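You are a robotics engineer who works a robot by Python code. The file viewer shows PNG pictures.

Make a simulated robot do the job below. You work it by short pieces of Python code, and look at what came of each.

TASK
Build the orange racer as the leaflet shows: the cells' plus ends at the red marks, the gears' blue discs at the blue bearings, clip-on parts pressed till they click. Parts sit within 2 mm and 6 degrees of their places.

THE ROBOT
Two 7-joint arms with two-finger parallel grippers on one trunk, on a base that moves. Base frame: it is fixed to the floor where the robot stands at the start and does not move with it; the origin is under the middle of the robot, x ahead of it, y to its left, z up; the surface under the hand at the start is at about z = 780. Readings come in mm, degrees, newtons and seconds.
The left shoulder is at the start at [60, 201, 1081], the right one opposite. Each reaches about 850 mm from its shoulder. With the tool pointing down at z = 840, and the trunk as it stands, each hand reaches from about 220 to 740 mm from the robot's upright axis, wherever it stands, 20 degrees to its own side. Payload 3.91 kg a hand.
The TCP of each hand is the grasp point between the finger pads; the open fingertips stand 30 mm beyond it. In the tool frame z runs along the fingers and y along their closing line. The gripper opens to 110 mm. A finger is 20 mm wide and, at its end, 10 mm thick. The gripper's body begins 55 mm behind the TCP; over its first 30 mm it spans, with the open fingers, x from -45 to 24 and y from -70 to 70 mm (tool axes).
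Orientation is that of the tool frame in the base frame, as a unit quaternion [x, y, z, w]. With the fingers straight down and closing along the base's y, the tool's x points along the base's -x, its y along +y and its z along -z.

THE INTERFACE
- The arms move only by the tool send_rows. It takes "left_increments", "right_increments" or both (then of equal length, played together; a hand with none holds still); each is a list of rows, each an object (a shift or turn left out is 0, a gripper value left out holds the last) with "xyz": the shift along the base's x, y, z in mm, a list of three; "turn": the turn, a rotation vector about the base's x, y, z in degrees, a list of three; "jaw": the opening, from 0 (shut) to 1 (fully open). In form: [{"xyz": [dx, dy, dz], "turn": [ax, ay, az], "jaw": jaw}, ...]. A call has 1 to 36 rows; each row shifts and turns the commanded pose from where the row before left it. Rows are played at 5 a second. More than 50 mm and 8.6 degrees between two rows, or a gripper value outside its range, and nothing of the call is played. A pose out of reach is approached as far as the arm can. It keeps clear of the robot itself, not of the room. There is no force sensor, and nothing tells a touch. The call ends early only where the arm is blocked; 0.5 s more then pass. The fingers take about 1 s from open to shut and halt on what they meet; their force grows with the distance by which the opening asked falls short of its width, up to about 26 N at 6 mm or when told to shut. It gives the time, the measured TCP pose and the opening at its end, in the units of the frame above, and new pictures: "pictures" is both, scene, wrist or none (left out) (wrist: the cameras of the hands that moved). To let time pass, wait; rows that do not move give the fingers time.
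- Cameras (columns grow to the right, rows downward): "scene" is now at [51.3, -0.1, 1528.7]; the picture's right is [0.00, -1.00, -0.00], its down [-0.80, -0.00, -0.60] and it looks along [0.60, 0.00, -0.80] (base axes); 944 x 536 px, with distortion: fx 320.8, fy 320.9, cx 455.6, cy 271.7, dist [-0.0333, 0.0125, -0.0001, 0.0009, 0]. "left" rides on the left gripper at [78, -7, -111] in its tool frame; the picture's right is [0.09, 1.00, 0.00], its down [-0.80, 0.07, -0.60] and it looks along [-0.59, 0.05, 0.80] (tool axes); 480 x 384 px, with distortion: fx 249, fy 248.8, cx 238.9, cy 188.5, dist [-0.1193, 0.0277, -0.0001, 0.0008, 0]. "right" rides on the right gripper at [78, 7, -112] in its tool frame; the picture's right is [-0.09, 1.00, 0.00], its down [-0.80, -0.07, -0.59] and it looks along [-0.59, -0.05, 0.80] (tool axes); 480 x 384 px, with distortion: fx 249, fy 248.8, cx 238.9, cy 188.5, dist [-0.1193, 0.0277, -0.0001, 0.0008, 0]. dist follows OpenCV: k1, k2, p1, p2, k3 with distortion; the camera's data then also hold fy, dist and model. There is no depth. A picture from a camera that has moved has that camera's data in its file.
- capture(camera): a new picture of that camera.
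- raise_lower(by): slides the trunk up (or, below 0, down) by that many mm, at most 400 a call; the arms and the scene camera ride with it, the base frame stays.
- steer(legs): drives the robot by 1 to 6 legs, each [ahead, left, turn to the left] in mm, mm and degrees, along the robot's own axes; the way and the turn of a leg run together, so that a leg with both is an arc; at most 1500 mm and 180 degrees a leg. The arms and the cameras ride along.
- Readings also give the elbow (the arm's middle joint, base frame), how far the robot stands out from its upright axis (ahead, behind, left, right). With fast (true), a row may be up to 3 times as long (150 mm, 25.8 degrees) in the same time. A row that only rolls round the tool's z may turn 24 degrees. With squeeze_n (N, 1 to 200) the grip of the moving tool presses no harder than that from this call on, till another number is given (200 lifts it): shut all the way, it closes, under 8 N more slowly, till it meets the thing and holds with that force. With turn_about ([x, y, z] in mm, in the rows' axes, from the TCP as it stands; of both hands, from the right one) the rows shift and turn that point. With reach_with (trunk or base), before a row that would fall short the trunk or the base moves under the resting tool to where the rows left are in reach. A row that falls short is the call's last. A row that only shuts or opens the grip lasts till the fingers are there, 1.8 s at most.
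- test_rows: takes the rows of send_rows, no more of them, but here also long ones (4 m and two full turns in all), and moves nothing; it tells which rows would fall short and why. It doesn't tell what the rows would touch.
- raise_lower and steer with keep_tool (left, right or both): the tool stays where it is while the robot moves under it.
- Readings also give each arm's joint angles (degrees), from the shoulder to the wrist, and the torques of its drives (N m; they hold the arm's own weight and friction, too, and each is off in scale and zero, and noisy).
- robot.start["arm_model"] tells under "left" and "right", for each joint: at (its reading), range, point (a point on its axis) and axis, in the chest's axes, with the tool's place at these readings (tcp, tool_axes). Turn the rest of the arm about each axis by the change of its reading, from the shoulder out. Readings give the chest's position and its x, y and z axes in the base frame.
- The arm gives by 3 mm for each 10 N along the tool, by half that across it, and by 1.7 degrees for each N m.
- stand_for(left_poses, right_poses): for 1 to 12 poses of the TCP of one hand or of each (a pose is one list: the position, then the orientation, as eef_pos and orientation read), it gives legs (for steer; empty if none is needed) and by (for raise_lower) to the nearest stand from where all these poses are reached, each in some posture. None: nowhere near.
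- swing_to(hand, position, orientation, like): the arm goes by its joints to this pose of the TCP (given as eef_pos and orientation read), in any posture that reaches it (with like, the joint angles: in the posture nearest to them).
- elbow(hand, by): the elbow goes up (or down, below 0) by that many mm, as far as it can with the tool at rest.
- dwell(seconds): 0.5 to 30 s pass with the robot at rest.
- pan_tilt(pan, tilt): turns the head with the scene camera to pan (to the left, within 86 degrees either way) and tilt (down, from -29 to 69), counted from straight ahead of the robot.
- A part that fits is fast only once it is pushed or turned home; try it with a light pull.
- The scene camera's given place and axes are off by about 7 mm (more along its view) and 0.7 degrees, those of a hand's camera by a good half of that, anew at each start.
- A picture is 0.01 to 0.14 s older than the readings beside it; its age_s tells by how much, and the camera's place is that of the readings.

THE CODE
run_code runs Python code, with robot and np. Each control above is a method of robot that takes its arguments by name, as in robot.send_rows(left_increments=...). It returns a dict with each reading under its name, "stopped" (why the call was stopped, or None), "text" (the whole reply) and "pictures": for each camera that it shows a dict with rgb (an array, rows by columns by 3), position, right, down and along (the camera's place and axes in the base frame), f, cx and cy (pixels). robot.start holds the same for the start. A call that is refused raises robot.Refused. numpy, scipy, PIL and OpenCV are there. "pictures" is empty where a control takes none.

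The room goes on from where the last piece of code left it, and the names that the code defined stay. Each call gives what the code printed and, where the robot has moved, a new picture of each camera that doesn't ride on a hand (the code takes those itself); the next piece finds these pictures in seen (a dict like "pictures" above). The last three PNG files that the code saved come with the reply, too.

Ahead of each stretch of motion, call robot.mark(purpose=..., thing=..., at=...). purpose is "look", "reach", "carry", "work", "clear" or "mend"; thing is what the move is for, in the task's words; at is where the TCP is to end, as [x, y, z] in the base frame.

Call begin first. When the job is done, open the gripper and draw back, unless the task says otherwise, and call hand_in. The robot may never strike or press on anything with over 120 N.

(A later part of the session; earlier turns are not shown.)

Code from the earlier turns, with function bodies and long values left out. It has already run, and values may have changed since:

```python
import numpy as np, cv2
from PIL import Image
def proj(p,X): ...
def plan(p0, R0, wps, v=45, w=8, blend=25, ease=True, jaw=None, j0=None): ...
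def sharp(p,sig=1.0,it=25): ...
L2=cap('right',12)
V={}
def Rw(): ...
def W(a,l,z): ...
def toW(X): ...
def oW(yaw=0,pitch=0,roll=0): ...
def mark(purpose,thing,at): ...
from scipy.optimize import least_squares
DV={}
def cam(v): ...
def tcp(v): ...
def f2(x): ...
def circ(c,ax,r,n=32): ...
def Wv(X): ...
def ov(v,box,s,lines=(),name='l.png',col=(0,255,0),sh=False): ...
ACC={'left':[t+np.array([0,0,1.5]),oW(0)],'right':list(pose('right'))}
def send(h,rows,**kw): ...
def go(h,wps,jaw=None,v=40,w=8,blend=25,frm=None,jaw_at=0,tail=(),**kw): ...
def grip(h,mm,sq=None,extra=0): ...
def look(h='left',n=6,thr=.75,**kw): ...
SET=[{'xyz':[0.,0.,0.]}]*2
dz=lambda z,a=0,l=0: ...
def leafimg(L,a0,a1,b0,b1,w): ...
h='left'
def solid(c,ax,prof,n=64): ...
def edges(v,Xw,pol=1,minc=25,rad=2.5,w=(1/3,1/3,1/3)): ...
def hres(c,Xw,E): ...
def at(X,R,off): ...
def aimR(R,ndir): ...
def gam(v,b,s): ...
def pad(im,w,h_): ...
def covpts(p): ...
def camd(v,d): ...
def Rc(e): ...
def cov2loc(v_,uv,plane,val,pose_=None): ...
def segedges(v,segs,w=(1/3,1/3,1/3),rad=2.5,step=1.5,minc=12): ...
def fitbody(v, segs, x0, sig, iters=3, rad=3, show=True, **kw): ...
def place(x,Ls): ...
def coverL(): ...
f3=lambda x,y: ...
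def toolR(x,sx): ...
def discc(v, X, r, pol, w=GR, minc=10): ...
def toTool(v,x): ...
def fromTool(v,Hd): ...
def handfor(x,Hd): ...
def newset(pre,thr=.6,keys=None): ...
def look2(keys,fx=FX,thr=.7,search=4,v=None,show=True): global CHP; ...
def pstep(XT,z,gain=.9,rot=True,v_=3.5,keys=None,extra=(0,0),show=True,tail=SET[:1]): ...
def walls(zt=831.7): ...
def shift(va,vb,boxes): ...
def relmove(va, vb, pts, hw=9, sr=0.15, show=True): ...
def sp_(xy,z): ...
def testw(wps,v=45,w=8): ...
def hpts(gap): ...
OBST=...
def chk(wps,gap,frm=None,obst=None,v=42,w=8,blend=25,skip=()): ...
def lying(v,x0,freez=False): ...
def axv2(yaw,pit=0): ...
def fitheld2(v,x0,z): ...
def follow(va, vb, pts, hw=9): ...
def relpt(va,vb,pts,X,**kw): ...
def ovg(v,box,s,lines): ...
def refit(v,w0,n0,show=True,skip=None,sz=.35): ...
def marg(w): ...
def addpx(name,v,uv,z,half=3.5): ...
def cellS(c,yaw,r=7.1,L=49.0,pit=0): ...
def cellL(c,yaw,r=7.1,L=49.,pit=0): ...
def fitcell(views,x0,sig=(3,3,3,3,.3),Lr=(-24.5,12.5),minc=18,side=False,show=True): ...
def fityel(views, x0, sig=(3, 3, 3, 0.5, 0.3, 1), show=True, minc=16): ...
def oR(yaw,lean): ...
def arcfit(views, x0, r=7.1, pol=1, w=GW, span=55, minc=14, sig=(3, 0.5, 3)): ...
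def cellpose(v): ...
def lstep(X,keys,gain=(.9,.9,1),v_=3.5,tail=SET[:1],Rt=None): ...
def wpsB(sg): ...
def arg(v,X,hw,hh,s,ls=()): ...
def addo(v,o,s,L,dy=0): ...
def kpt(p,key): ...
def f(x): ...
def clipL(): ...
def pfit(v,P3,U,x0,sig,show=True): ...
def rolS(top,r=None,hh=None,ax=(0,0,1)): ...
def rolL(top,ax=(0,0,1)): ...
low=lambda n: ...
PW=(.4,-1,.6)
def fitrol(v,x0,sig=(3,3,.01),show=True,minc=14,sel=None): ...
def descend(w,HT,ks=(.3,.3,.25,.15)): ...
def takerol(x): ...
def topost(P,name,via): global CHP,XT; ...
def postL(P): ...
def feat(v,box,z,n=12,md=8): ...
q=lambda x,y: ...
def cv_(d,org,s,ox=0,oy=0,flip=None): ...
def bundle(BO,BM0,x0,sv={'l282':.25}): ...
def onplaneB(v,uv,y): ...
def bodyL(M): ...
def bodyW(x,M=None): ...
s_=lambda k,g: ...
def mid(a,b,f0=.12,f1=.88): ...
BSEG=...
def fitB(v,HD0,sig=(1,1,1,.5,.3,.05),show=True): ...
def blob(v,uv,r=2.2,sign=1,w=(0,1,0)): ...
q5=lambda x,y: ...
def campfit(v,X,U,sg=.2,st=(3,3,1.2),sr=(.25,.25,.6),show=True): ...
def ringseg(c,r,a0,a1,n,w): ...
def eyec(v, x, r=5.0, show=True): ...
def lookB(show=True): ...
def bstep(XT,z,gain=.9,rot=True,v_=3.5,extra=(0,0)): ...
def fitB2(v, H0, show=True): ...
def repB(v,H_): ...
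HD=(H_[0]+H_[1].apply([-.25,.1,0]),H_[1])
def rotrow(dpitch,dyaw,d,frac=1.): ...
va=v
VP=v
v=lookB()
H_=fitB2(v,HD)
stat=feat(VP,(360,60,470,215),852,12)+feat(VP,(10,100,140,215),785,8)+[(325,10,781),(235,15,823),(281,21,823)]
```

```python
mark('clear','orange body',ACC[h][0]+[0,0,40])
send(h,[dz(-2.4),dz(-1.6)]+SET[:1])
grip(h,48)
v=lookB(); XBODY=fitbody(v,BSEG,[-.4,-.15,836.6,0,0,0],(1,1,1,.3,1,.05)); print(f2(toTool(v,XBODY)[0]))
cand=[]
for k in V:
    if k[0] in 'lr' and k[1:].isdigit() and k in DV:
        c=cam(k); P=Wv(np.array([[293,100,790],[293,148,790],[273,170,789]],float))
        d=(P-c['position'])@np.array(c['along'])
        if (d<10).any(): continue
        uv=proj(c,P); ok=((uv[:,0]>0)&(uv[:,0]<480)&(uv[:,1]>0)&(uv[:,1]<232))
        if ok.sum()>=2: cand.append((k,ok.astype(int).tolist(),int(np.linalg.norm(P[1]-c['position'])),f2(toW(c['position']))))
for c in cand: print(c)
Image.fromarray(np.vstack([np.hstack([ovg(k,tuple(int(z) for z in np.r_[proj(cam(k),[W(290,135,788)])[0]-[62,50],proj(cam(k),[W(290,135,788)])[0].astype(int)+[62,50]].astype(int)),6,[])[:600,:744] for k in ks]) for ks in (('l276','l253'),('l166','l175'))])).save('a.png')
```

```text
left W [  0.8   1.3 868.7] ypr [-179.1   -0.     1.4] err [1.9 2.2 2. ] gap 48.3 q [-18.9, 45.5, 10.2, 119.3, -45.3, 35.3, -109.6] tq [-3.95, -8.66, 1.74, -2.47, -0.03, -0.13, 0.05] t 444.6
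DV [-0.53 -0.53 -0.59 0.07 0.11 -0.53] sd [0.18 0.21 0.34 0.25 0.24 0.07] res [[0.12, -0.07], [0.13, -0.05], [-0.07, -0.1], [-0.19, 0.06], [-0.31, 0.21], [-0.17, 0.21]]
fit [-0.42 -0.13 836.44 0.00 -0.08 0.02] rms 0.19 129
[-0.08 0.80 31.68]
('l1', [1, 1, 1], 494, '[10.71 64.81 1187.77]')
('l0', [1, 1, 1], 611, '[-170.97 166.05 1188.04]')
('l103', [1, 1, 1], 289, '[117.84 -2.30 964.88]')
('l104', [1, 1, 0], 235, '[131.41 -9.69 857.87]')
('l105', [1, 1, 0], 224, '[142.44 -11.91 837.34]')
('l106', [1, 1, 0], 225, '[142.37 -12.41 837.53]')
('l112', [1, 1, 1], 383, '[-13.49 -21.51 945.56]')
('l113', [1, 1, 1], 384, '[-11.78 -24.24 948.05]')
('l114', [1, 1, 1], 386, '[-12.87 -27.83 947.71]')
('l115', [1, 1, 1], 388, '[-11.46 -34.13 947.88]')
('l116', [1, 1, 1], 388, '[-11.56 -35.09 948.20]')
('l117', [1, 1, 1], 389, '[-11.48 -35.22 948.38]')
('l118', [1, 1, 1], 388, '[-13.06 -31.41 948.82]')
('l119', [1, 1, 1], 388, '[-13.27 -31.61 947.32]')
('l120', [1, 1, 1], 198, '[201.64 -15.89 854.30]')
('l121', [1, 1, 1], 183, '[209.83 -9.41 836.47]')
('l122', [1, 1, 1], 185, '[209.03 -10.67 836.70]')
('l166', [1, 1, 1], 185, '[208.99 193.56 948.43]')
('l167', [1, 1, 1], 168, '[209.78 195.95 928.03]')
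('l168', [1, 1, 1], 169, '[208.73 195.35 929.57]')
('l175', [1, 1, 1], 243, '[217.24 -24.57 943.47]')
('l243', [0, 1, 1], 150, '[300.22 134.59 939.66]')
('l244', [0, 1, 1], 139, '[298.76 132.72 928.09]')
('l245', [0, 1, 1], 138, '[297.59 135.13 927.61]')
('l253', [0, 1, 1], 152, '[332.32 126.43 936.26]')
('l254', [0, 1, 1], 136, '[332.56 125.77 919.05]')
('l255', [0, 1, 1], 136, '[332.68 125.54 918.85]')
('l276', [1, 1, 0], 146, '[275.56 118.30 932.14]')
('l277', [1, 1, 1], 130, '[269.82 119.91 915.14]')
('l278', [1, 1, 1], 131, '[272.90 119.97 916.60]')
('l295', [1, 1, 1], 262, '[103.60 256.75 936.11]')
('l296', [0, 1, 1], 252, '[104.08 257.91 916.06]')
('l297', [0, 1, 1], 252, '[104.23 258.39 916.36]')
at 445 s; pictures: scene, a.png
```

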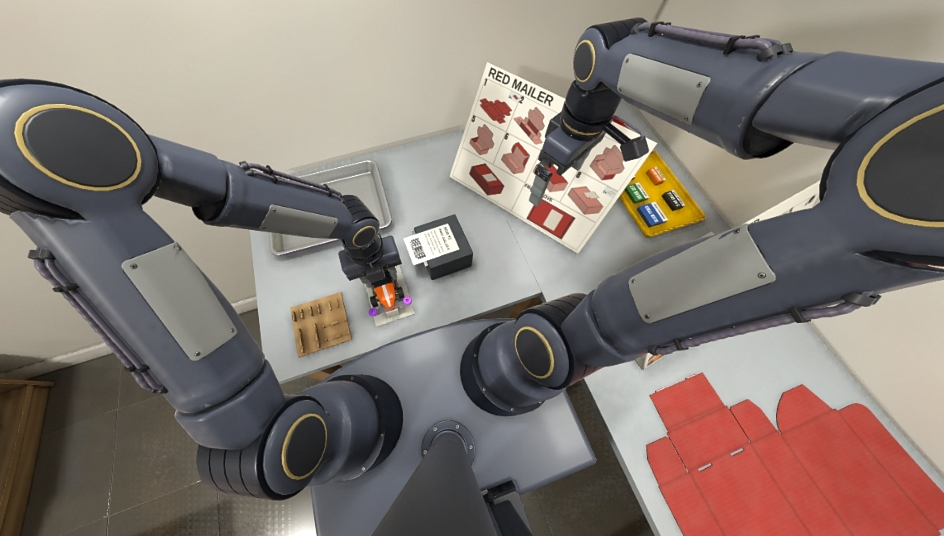

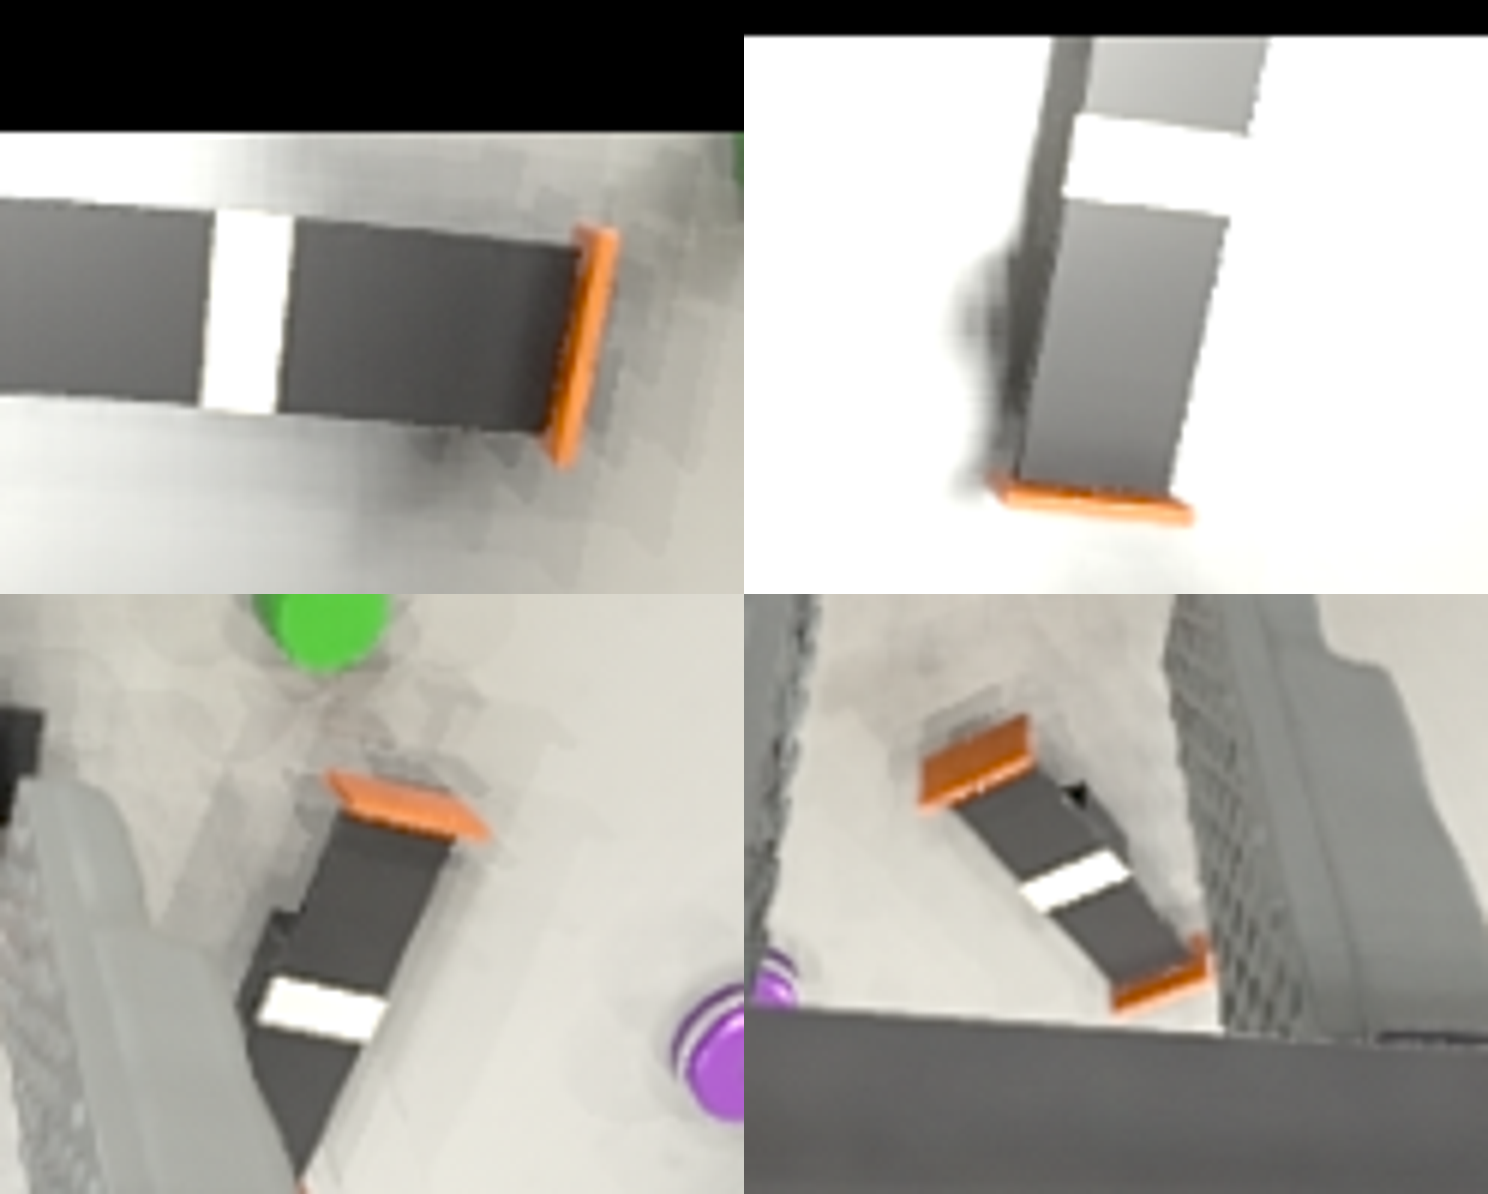

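```python
def cr(k,X,hw,hh,s,ls=(),g=True):
    uv=proj(cam(k),[W(*X)])[0].astype(int); b=(int(uv[0]-hw),int(uv[1]-hh),int(uv[0]+hw),int(uv[1]+hh)); print(k,b[:2],s)
    return ovg(k,b,s,list(ls)) if g else ov(k,b,s,list(ls),None)
Image.fromarray(np.vstack([np.hstack([cr(k,(290,130,788),50,36,8) for k in ks]) for ks in (('l120','l121'),('l104','l105'),('l103','l167'))])).save('a.png')
Image.fromarray(np.array(leafimg(sharp(L2,1.0,20),-0.03,.72,.68,1.08,1700))).save('b.png')
Image.fromarray(np.array(leafimg(sharp(L2,1.0,20),.68,1.06,.68,1.08,1100))).save('c.png')
```

```text
l120 (300, 105) 8
l121 (307, 126) 8
l104 (366, 113) 8
l105 (382, 136) 8
l103 (305, 120) 8
l167 (277, 156) 8
at 445 s; pictures: a.png, b.png, c.png
```

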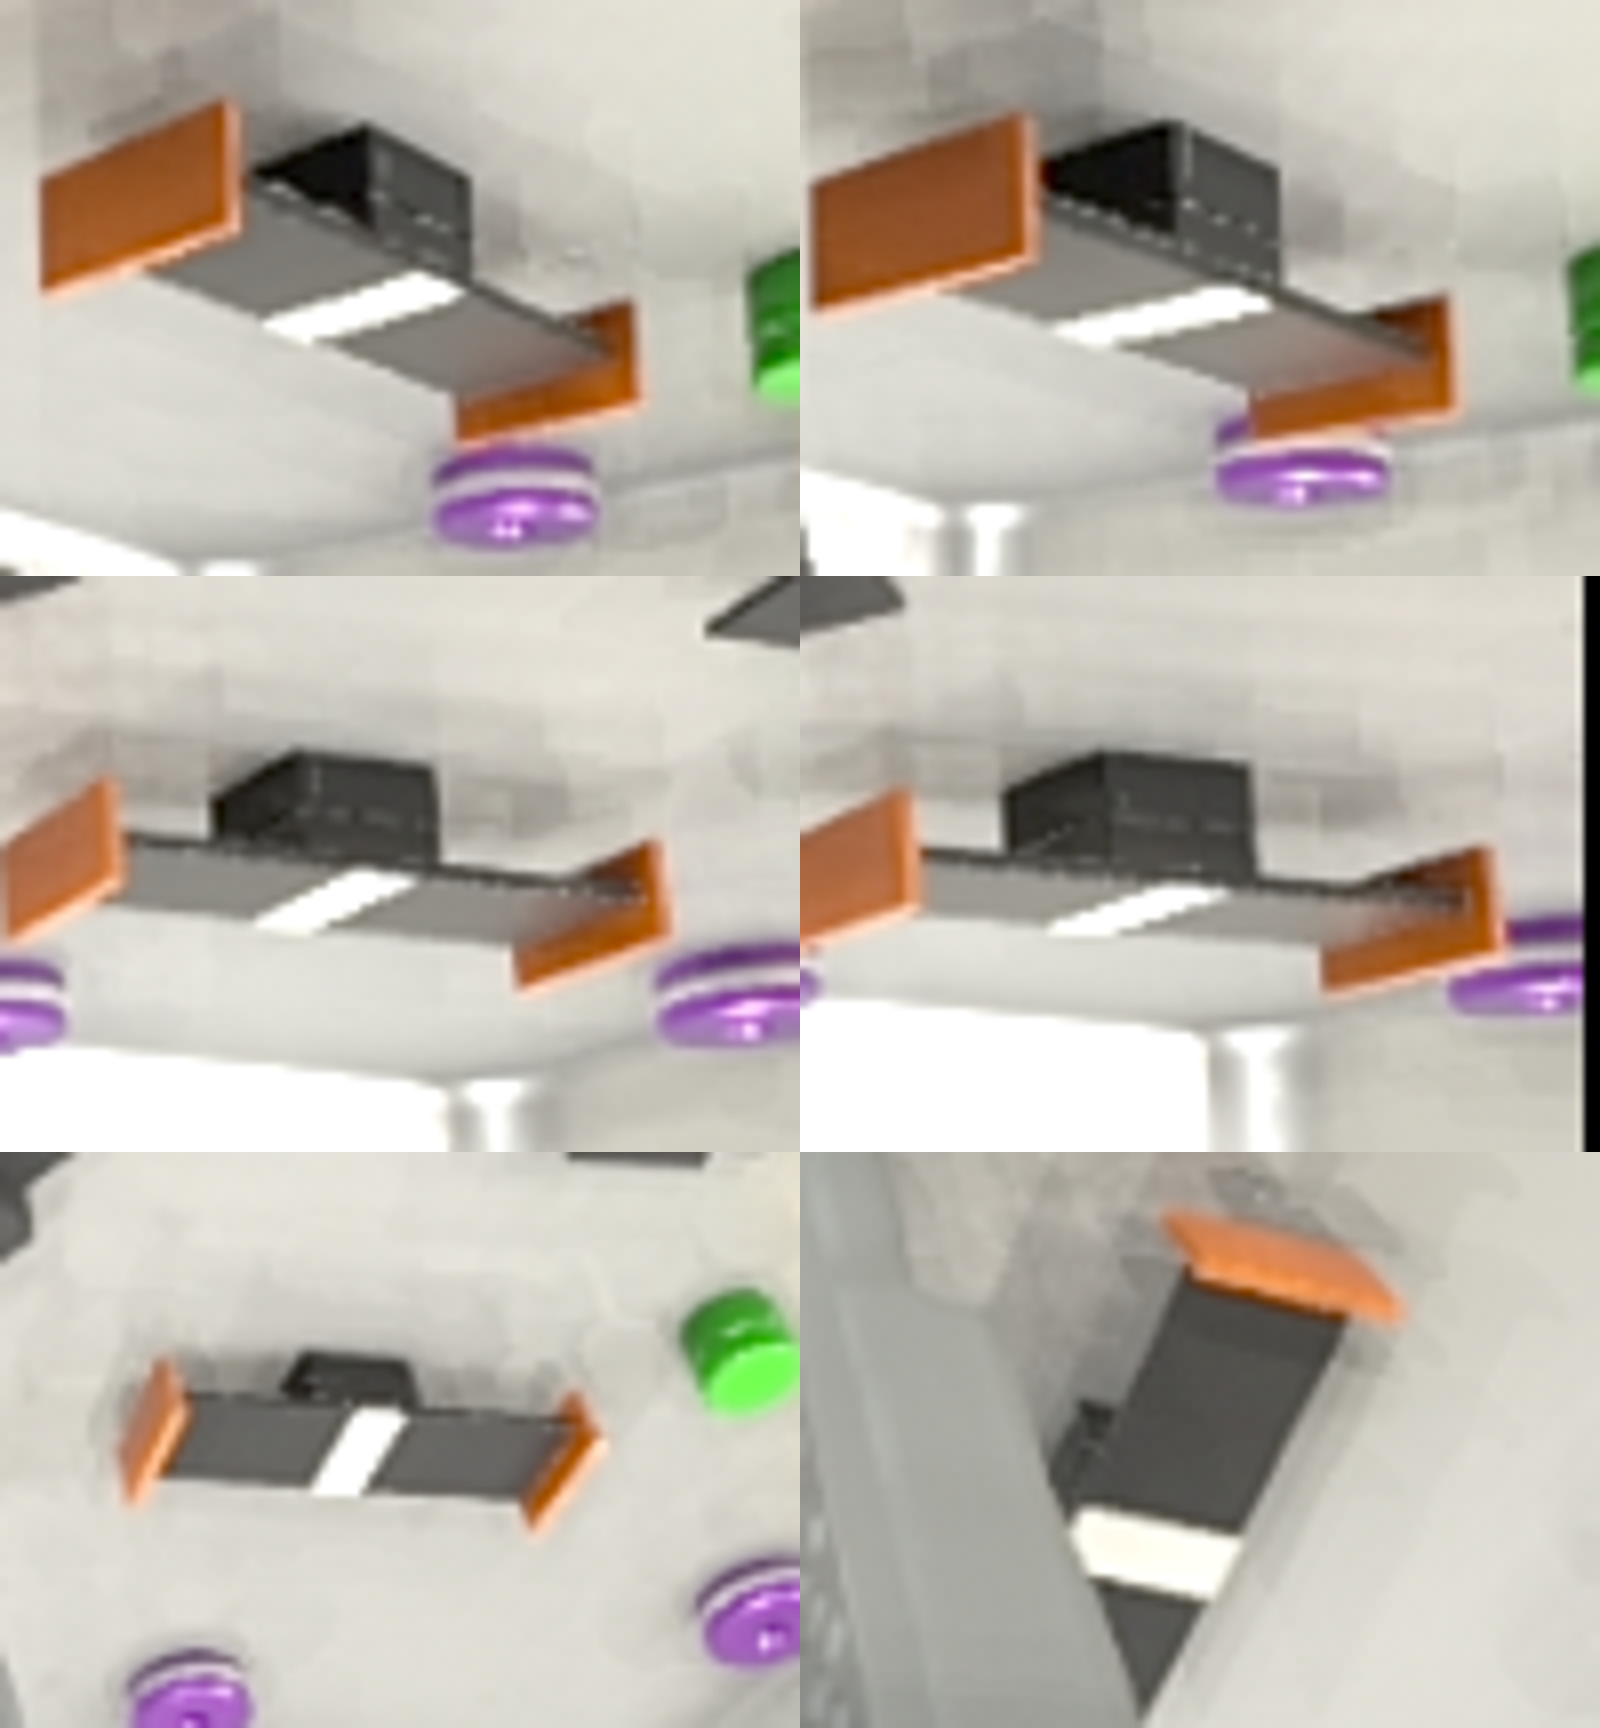

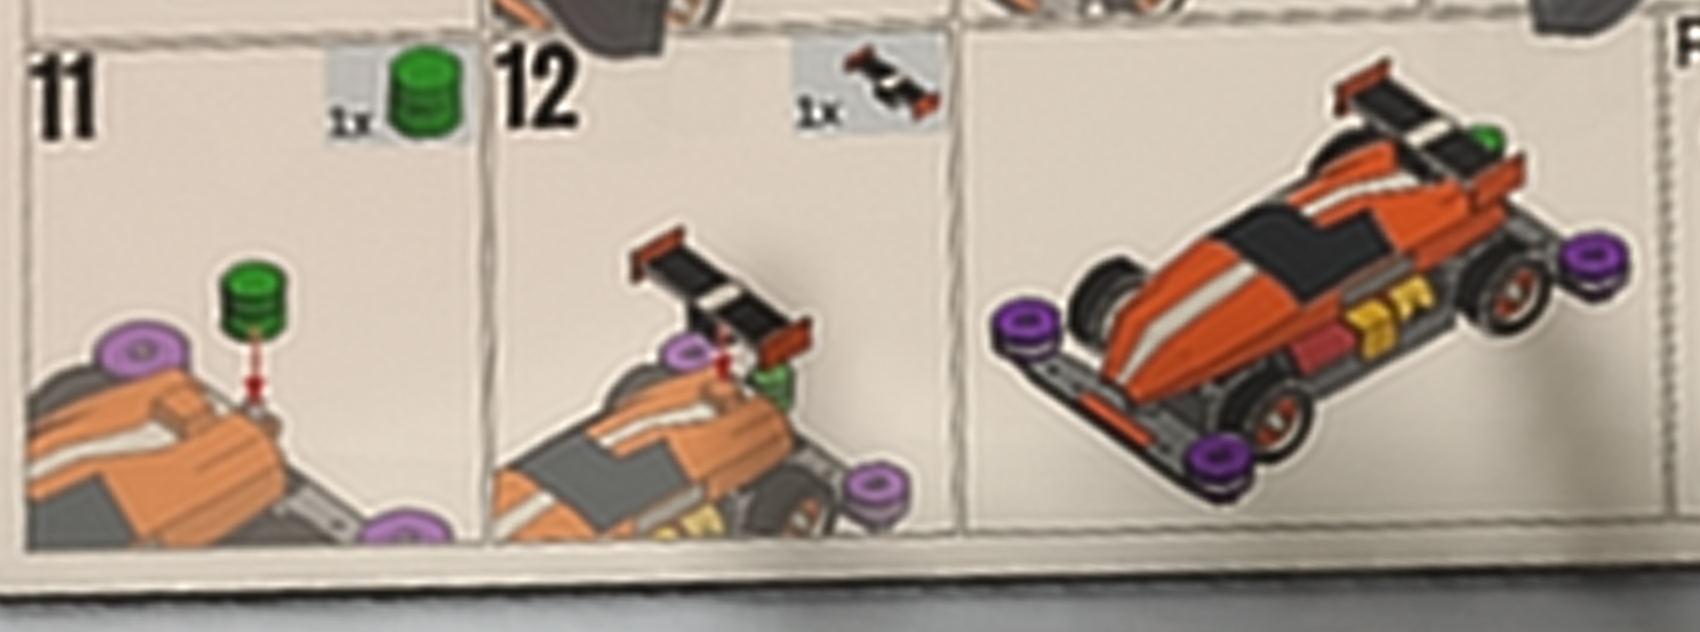

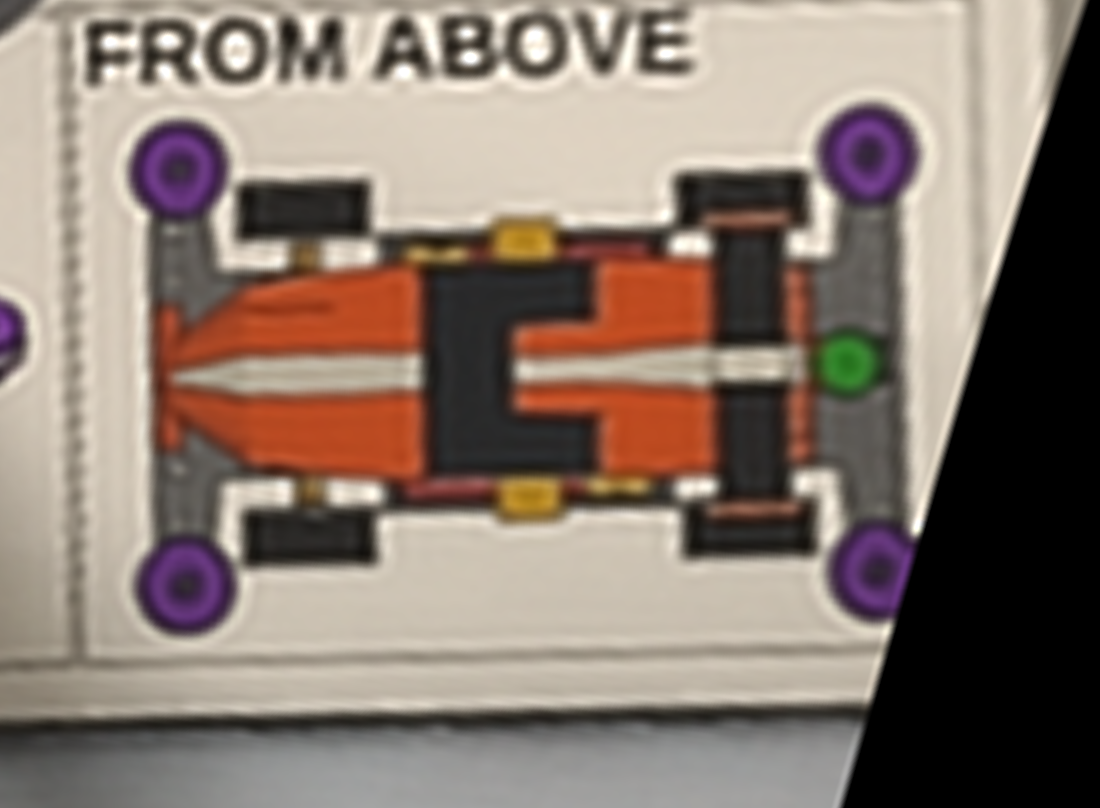

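```python
print(PW)
GW=(-.5,1,-.5)
def knobS(x,r,H): return solid(x[:3],(0,0,1),[(0,r-.4),(-.4,r),(-H,r)],48)
def fitk(v,x0,sig=(3,3,.01),r=5.8,H=9.5,free=False,show=True,sel=None,minc=8):
    x0=np.r_[x0[:3],r,H].astype(float);x=x0.copy(); sg=np.r_[sig,[1,2] if free else [.001,.001]]
    for it in range(4):
        E=edges(v,knobS(x,x[3],x[4]),pol=KPOL,minc=minc,rad=6 if it==0 else 2.5,w=GW)
        if sel is not None: k=sel(E[1]); E=(E[0][k],E[1][k])
        s=least_squares(lambda x:np.r_[hres(cam(v),knobS(x,x[3],x[4]),E),(x-x0)/sg*.3],x,loss='soft_l1',f_scale=.3);x=s.x
    t,R_=tcp(v); w=R_.inv().apply(W(*x[:3])-t)
    if show: print(v,'knob',f2(x),'in tool',f2(w),'rms',round(float(np.sqrt(np.mean(s.fun**2))),2),len(E[0]))
    return x,w
KPOL=-1
ims=[]
for k in ['l243','l254','l166','l121','l103','l285']:
    try:
        x,w=fitk(k,(273,170,790.5),free=True); ims.append(cr(k,x[:3]-[0,0,4],22,22,12,[circ(x[:3],(0,0,1),x[3]),circ(x[:3]-[0,0,x[4]],(0,0,1),x[3])]))
    except Exception as e: print(k,e); ims.append(cr(k,(273,170,786),22,22,12))
Image.fromarray(np.vstack([np.hstack(ims[:3]),np.hstack(ims[3:])])).save('a.png')
```

```text
(0.4, -1, 0.6)
l243 knob [272.65 169.54 790.50 6.21 1.53] in tool [34.84 2.85 43.78] rms 0.19 45
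l243 (229, 73) 12
l254 knob [272.90 169.98 790.50 5.92 6.23] in tool [32.48 51.81 23.01] rms 0.52 50
l254 (316, 97) 12
l166 knob [269.56 166.76 790.50 5.94 -2.38] in tool [24.67 48.54 47.52] rms 0.34 41
l166 (296, 95) 12
l121 knob [271.90 169.32 790.50 5.94 10.19] in tool [3.21 115.04 26.69] rms 0.11 48
l121 (391, 145) 12
l103 knob [271.31 167.65 790.50 5.70 8.89] in tool [-16.18 160.15 109.11] rms 0.14 29
l103 (375, 123) 12
l285 knob [273.81 168.79 790.50 5.88 10.05] in tool [-69.75 91.22 43.72] rms 0.11 35
l285 (314, 205) 12
at 445 s; pictures: a.png
```

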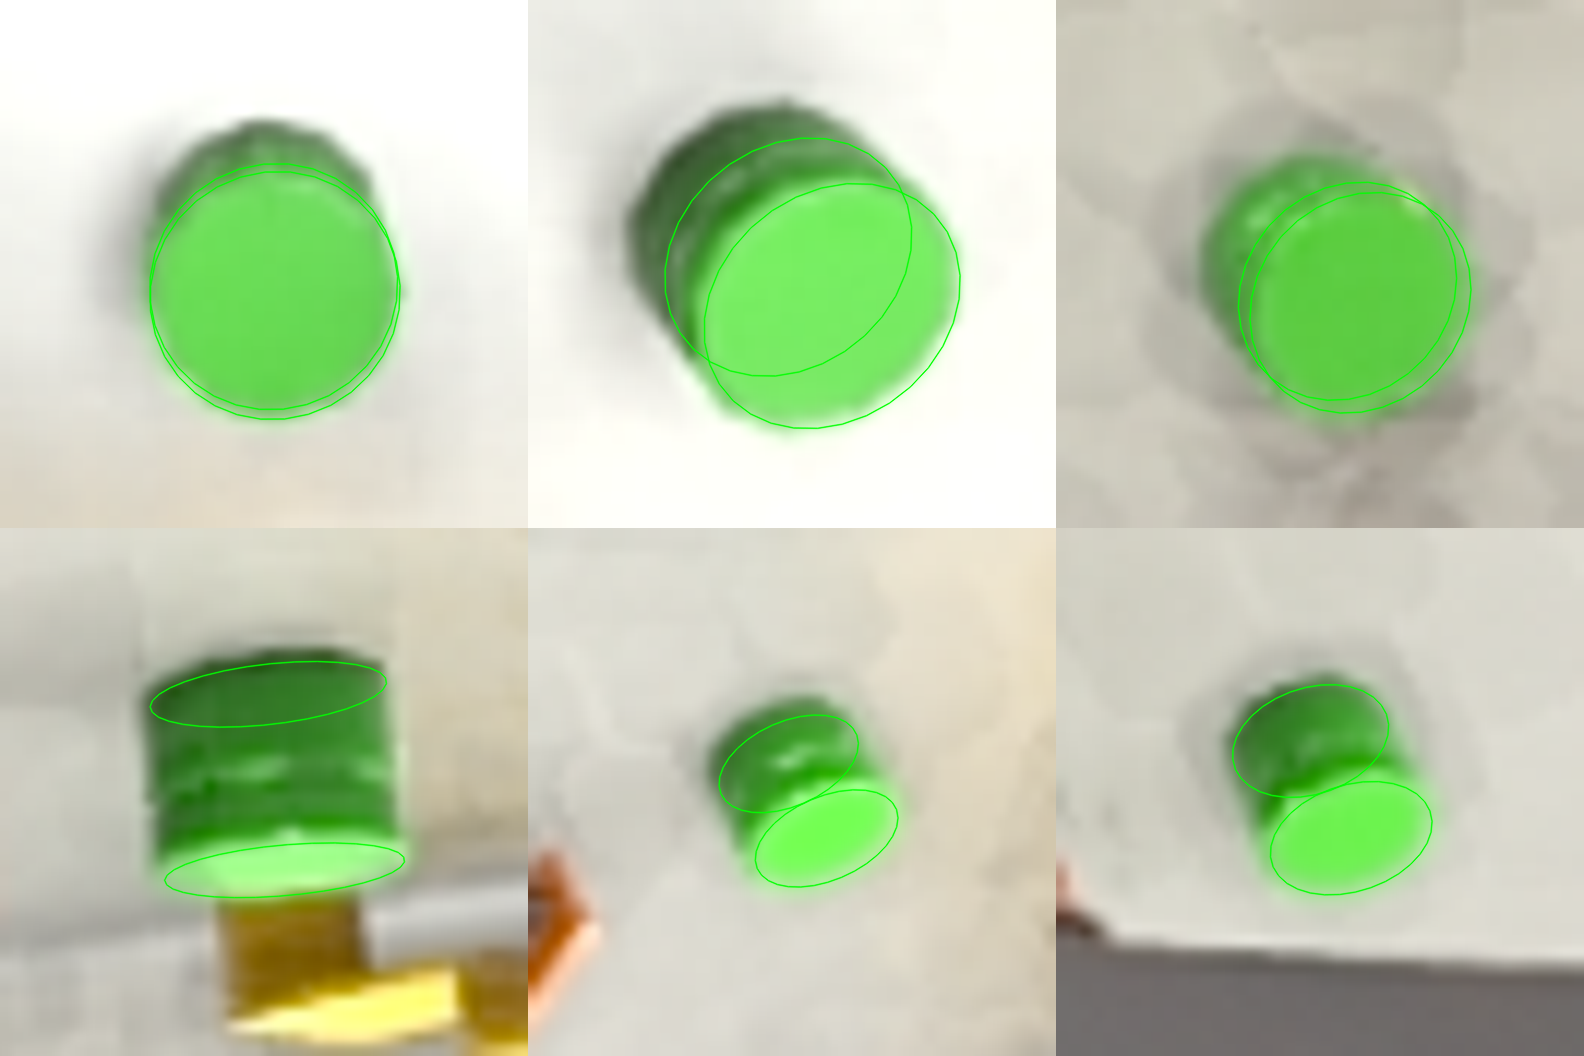

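```python
GW=(.6,0,.4);KPOL=1
for k in ['l121','l122','l120','l243','l254','l285']: fitk(k,(272.5,169.3,791.5),r=6,H=11,free=True)
OBST['car']=(-68,54,-21.5,21.5,830,857.5); OBST['wing']=(283,303,95,153,780,795)
ZK=791.8; K0=(272.5,169.3,ZK); HK=np.array([-6.0,0,22.5]); Rg=oW(-90); e_=Rw().apply([1,3,1.5]); G=at(K0,Rg,HK)-e_
p0,R0=ACC[h]
wps=[(p0+[0,0,40],R0),(W(130,85,905),oW(-135)),(G+Rw().apply([-8,-4,62]),Rg),(G+[0,0,18],Rg)]
print(chk(wps,19,v=42,blend=20,skip=('car',)),chk(wps,48,v=42,blend=20))
rows=plan(p0,R0,wps,v=42,w=8,blend=20); P=toW(p0+np.cumsum([r['xyz'] for r in rows],0)); ja=int(np.argmax(P[:,2]>897))+1; print(ja,np.round(P).tolist())
print(robot.test_rows(left_increments=plan(p0,R0,wps+[(G,Rg),(G+[0,0,70],Rg),(W(67,0,905),oW(-180)),(W(67,0,868),oW(-180))],v=48,w=8.4,blend=20)[:36])['text'])
```

```text
l121 knob [267.20 154.96 791.50 5.59 7.44] in tool [10.76 105.03 18.19] rms 0.47 44
l122 knob [267.21 153.18 791.50 5.57 7.35] in tool [10.87 105.07 17.99] rms 0.5 44
l120 knob [270.62 165.03 791.50 5.92 10.58] in tool [9.56 113.32 43.81] rms 0.24 41
l243 knob [272.98 169.30 791.50 6.30 9.26] in tool [35.19 2.65 42.78] rms 0.16 49
l254 knob [273.78 169.52 791.50 6.23 9.93] in tool [32.93 50.94 22.00] rms 0.14 57
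l285 knob [272.77 167.83 791.50 6.04 10.48] in tool [-68.72 90.26 42.71] rms 0.17 37
{'mid': (0.6, 'f'), 'wheelsR': (21.2, 'f'), 'table': (21.3, 'f'), 'wheelsF': (16.4, 'f'), 'wing': (9.6, 'f')} {'mid': (0.6, 'f'), 'wheelsR': (21.0, 'f'), 'table': (21.3, 'f'), 'wheelsF': (16.3, 'f'), 'car': (1.4, 'f'), 'wing': (9.6, 'f')}
2 [[-1.0, -1.0, 886.0], [10.0, 6.0, 907.0], [32.0, 21.0, 906.0], [54.0, 35.0, 906.0], [77.0, 50.0, 906.0], [99.0, 65.0, 905.0], [121.0, 79.0, 905.0], [144.0, 94.0, 902.0], [166.0, 107.0, 897.0], [188.0, 121.0, 892.0], [211.0, 135.0, 887.0], [233.0, 149.0, 882.0], [255.0, 163.0, 876.0], [268.0, 171.0, 850.0], [271.0, 172.0, 831.0]]
every row is in reach
at 445 s; pictures: scene
```

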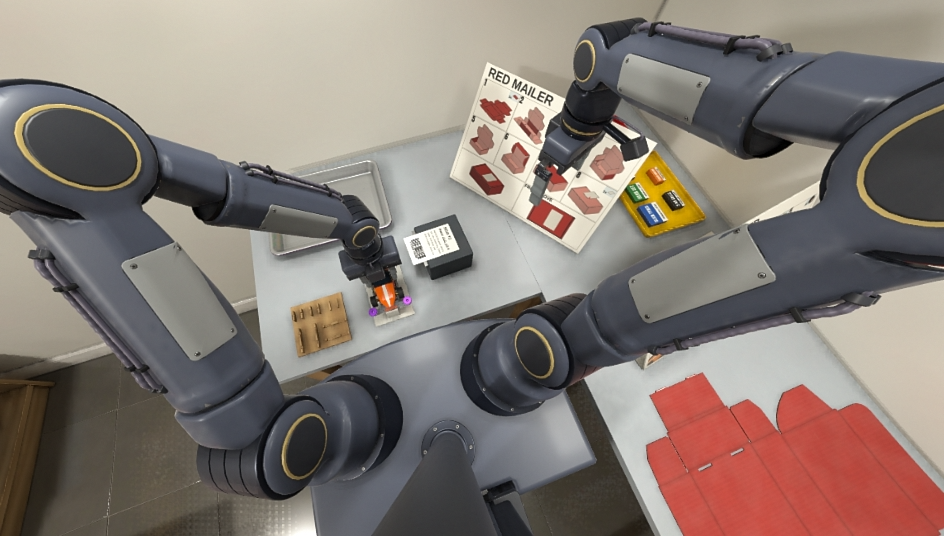

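```python
mark('reach','green knob',G)
go(h,wps,jaw=19,jaw_at=3,v=42,blend=20,tail=SET)
v=look(h,quiet=True,only=()); x,w=fitk(v,K0,r=6.15,H=10.8); x2,w2=fitk(v,x,r=6.15,H=10.8,free=True)
knobL=lambda x,r=6.15,H=10.8:[circ(x[:3],(0,0,1),r),circ(np.array(x[:3])-[0,0,H],(0,0,1),r)]
ov(v,(170,100,310,240),8,knobL(x),'a.png'); Image.fromarray(V[v]['rgb']).resize((1200,960),Image.BICUBIC).save('b.png')
```

```text
left W [276.5 174.7 834.7] ypr [-89.9   0.4   0.6] err [5.  2.4 3.9] gap 19.4 q [0.9, 63.5, -4.4, 62.7, -19.3, 54.0, -80.8] tq [-6.35, -14.04, 0.97, -5.95, -0.08, -0.24, 0.11] t 448.1
l308 knob [273.20 168.72 791.80 6.15 10.80] in tool [-5.59 -3.64 42.93] rms 0.36 45
l308 knob [273.28 168.54 791.80 5.87 11.51] in tool [-5.76 -3.55 42.94] rms 0.24 44
at 448 s; pictures: scene, a.png, b.png
```

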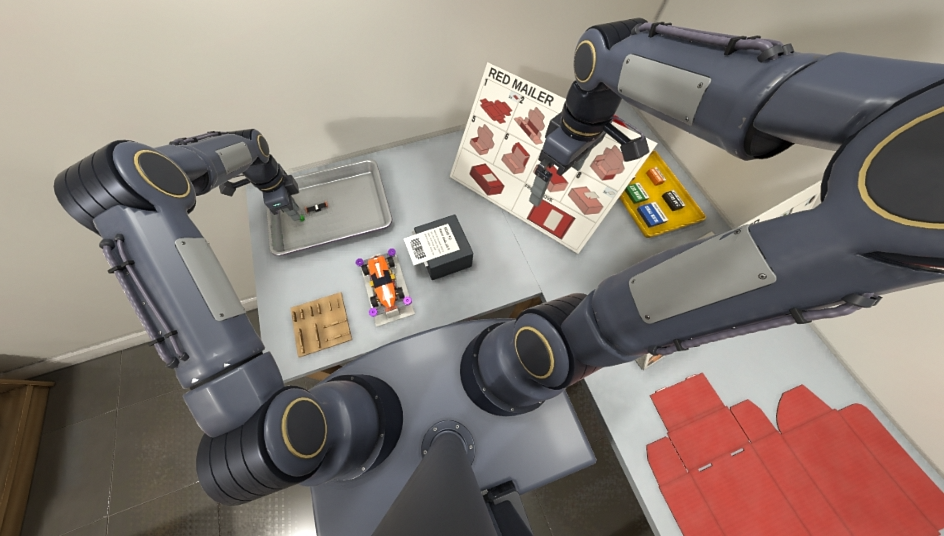

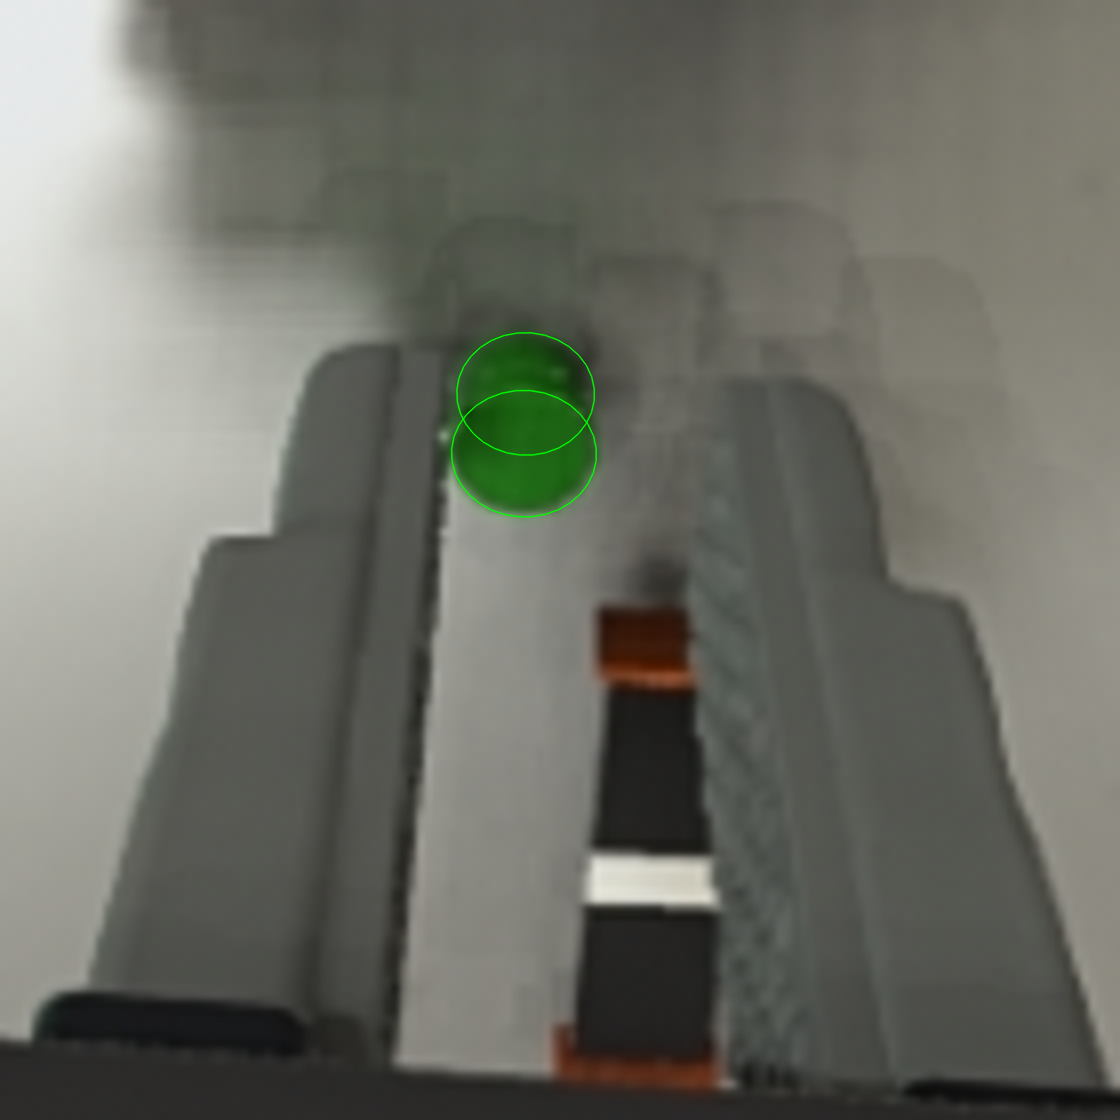

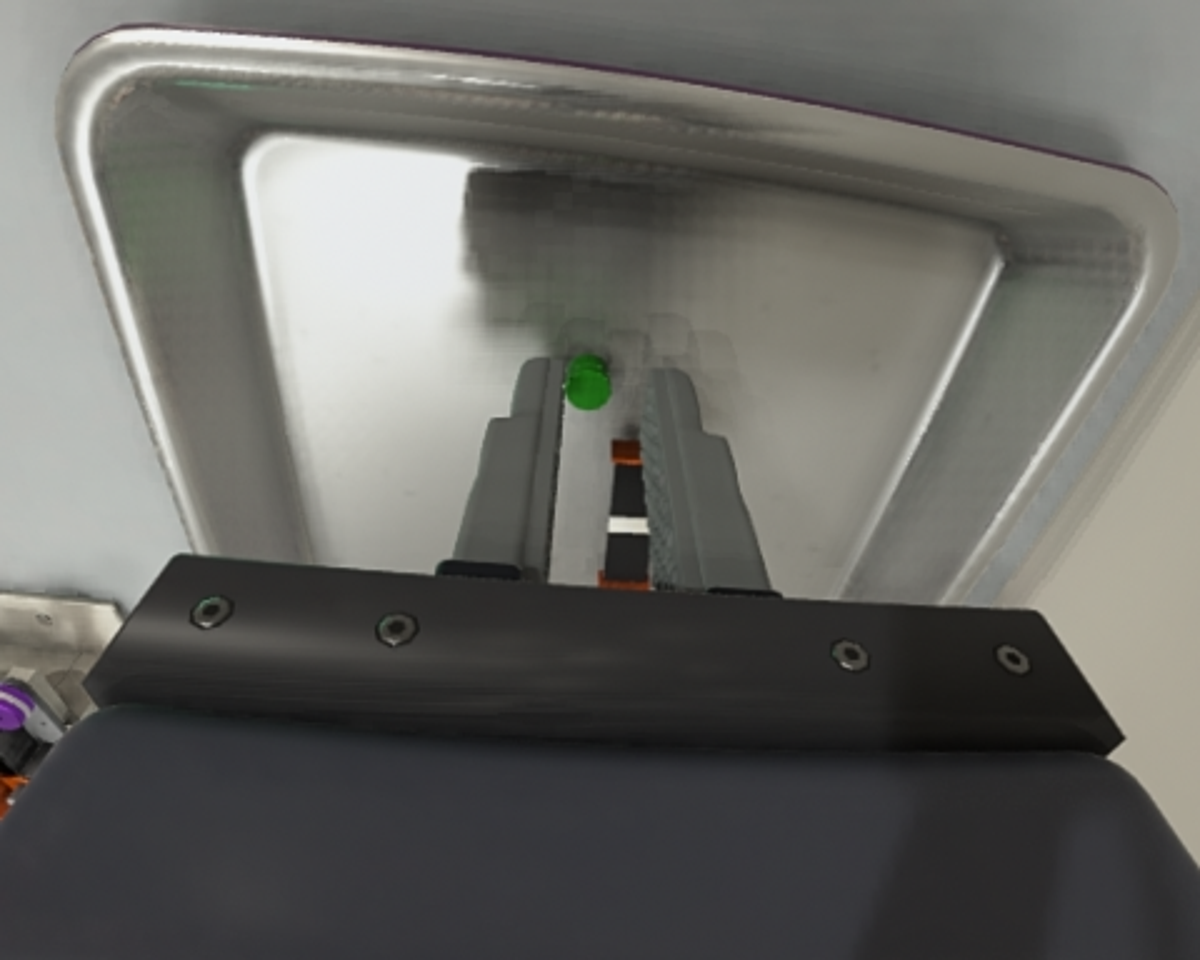

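```python
v=descend(np.array([-5.7,-3.6,42.9]),HK,ks=(.25,.25,.3,.2)); x,w=fitk(v,(273.2,168.7,ZK),r=5.95,H=11); fitk(v,x,r=5.95,H=11,free=True); print(f2(toW(V[v]['tcp'])),f2(toW(ACC[h][0])))
ov(v,(200,130,280,200),14,knobL(x,5.95,11),'a.png');
```

```text
l309 knob [272.95 169.00 791.80 5.95 11.00] in tool [-6.34 1.63 20.28] rms 0.38 50
l309 knob [272.93 169.00 791.80 5.90 11.01] in tool [-6.34 1.61 20.28] rms 0.34 49
[271.16 175.54 812.00] [268.05 172.39 810.37]
at 449 s; pictures: scene, a.png
```

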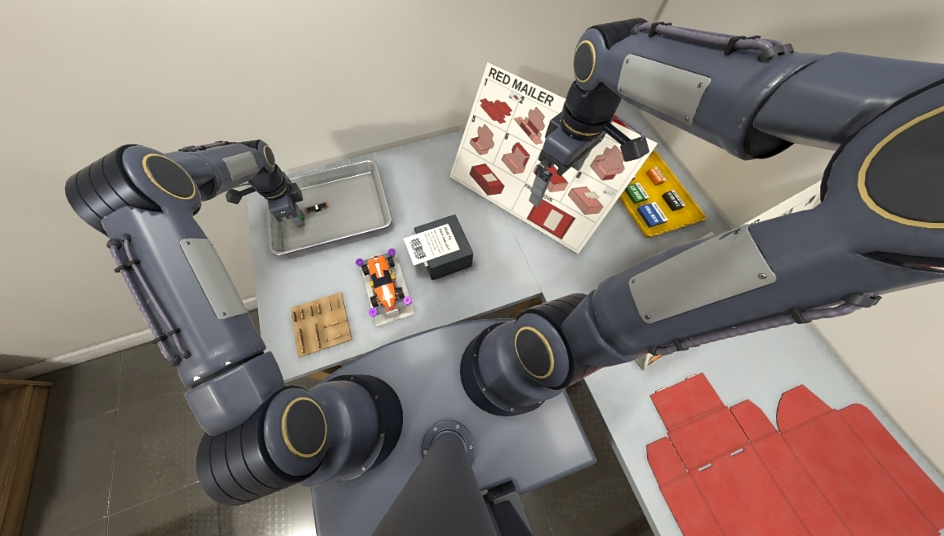

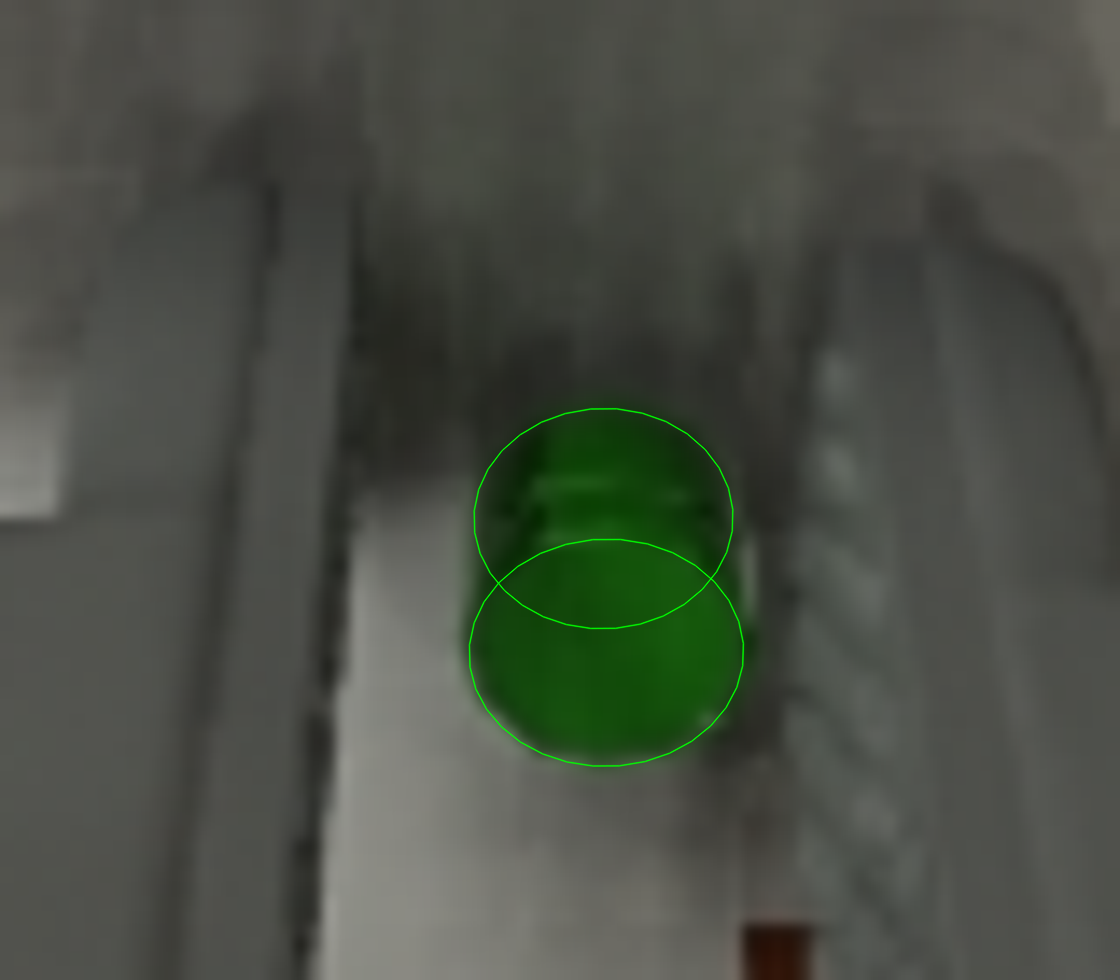

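```python
grip(h,0); v=look(h,quiet=True,only=()); selk=lambda n:np.abs(n[:,0])<.8
x,w=fitk(v,(271.4,169,ZK),r=5.95,H=11,sel=selk); print(f2(toW(V[v]['tcp'])))
ov(v,(200,130,280,200),14,knobL(x,5.95,11),'a.png');
```

```text
left W [271.2 175.7 812.4] ypr [-89.9   0.2   0.5] err [3.2 3.3 2. ] gap 12.2 q [1.5, 65.1, -4.7, 63.7, -19.7, 51.2, -80.5] tq [-6.14, -13.52, 1.02, -5.91, -0.03, -0.12, 0.04] t 450.1
l310 knob [271.45 168.85 791.80 5.95 11.00] in tool [-6.66 0.13 20.65] rms 0.28 24
[271.22 175.67 812.40]
at 450 s; pictures: scene, a.png
```

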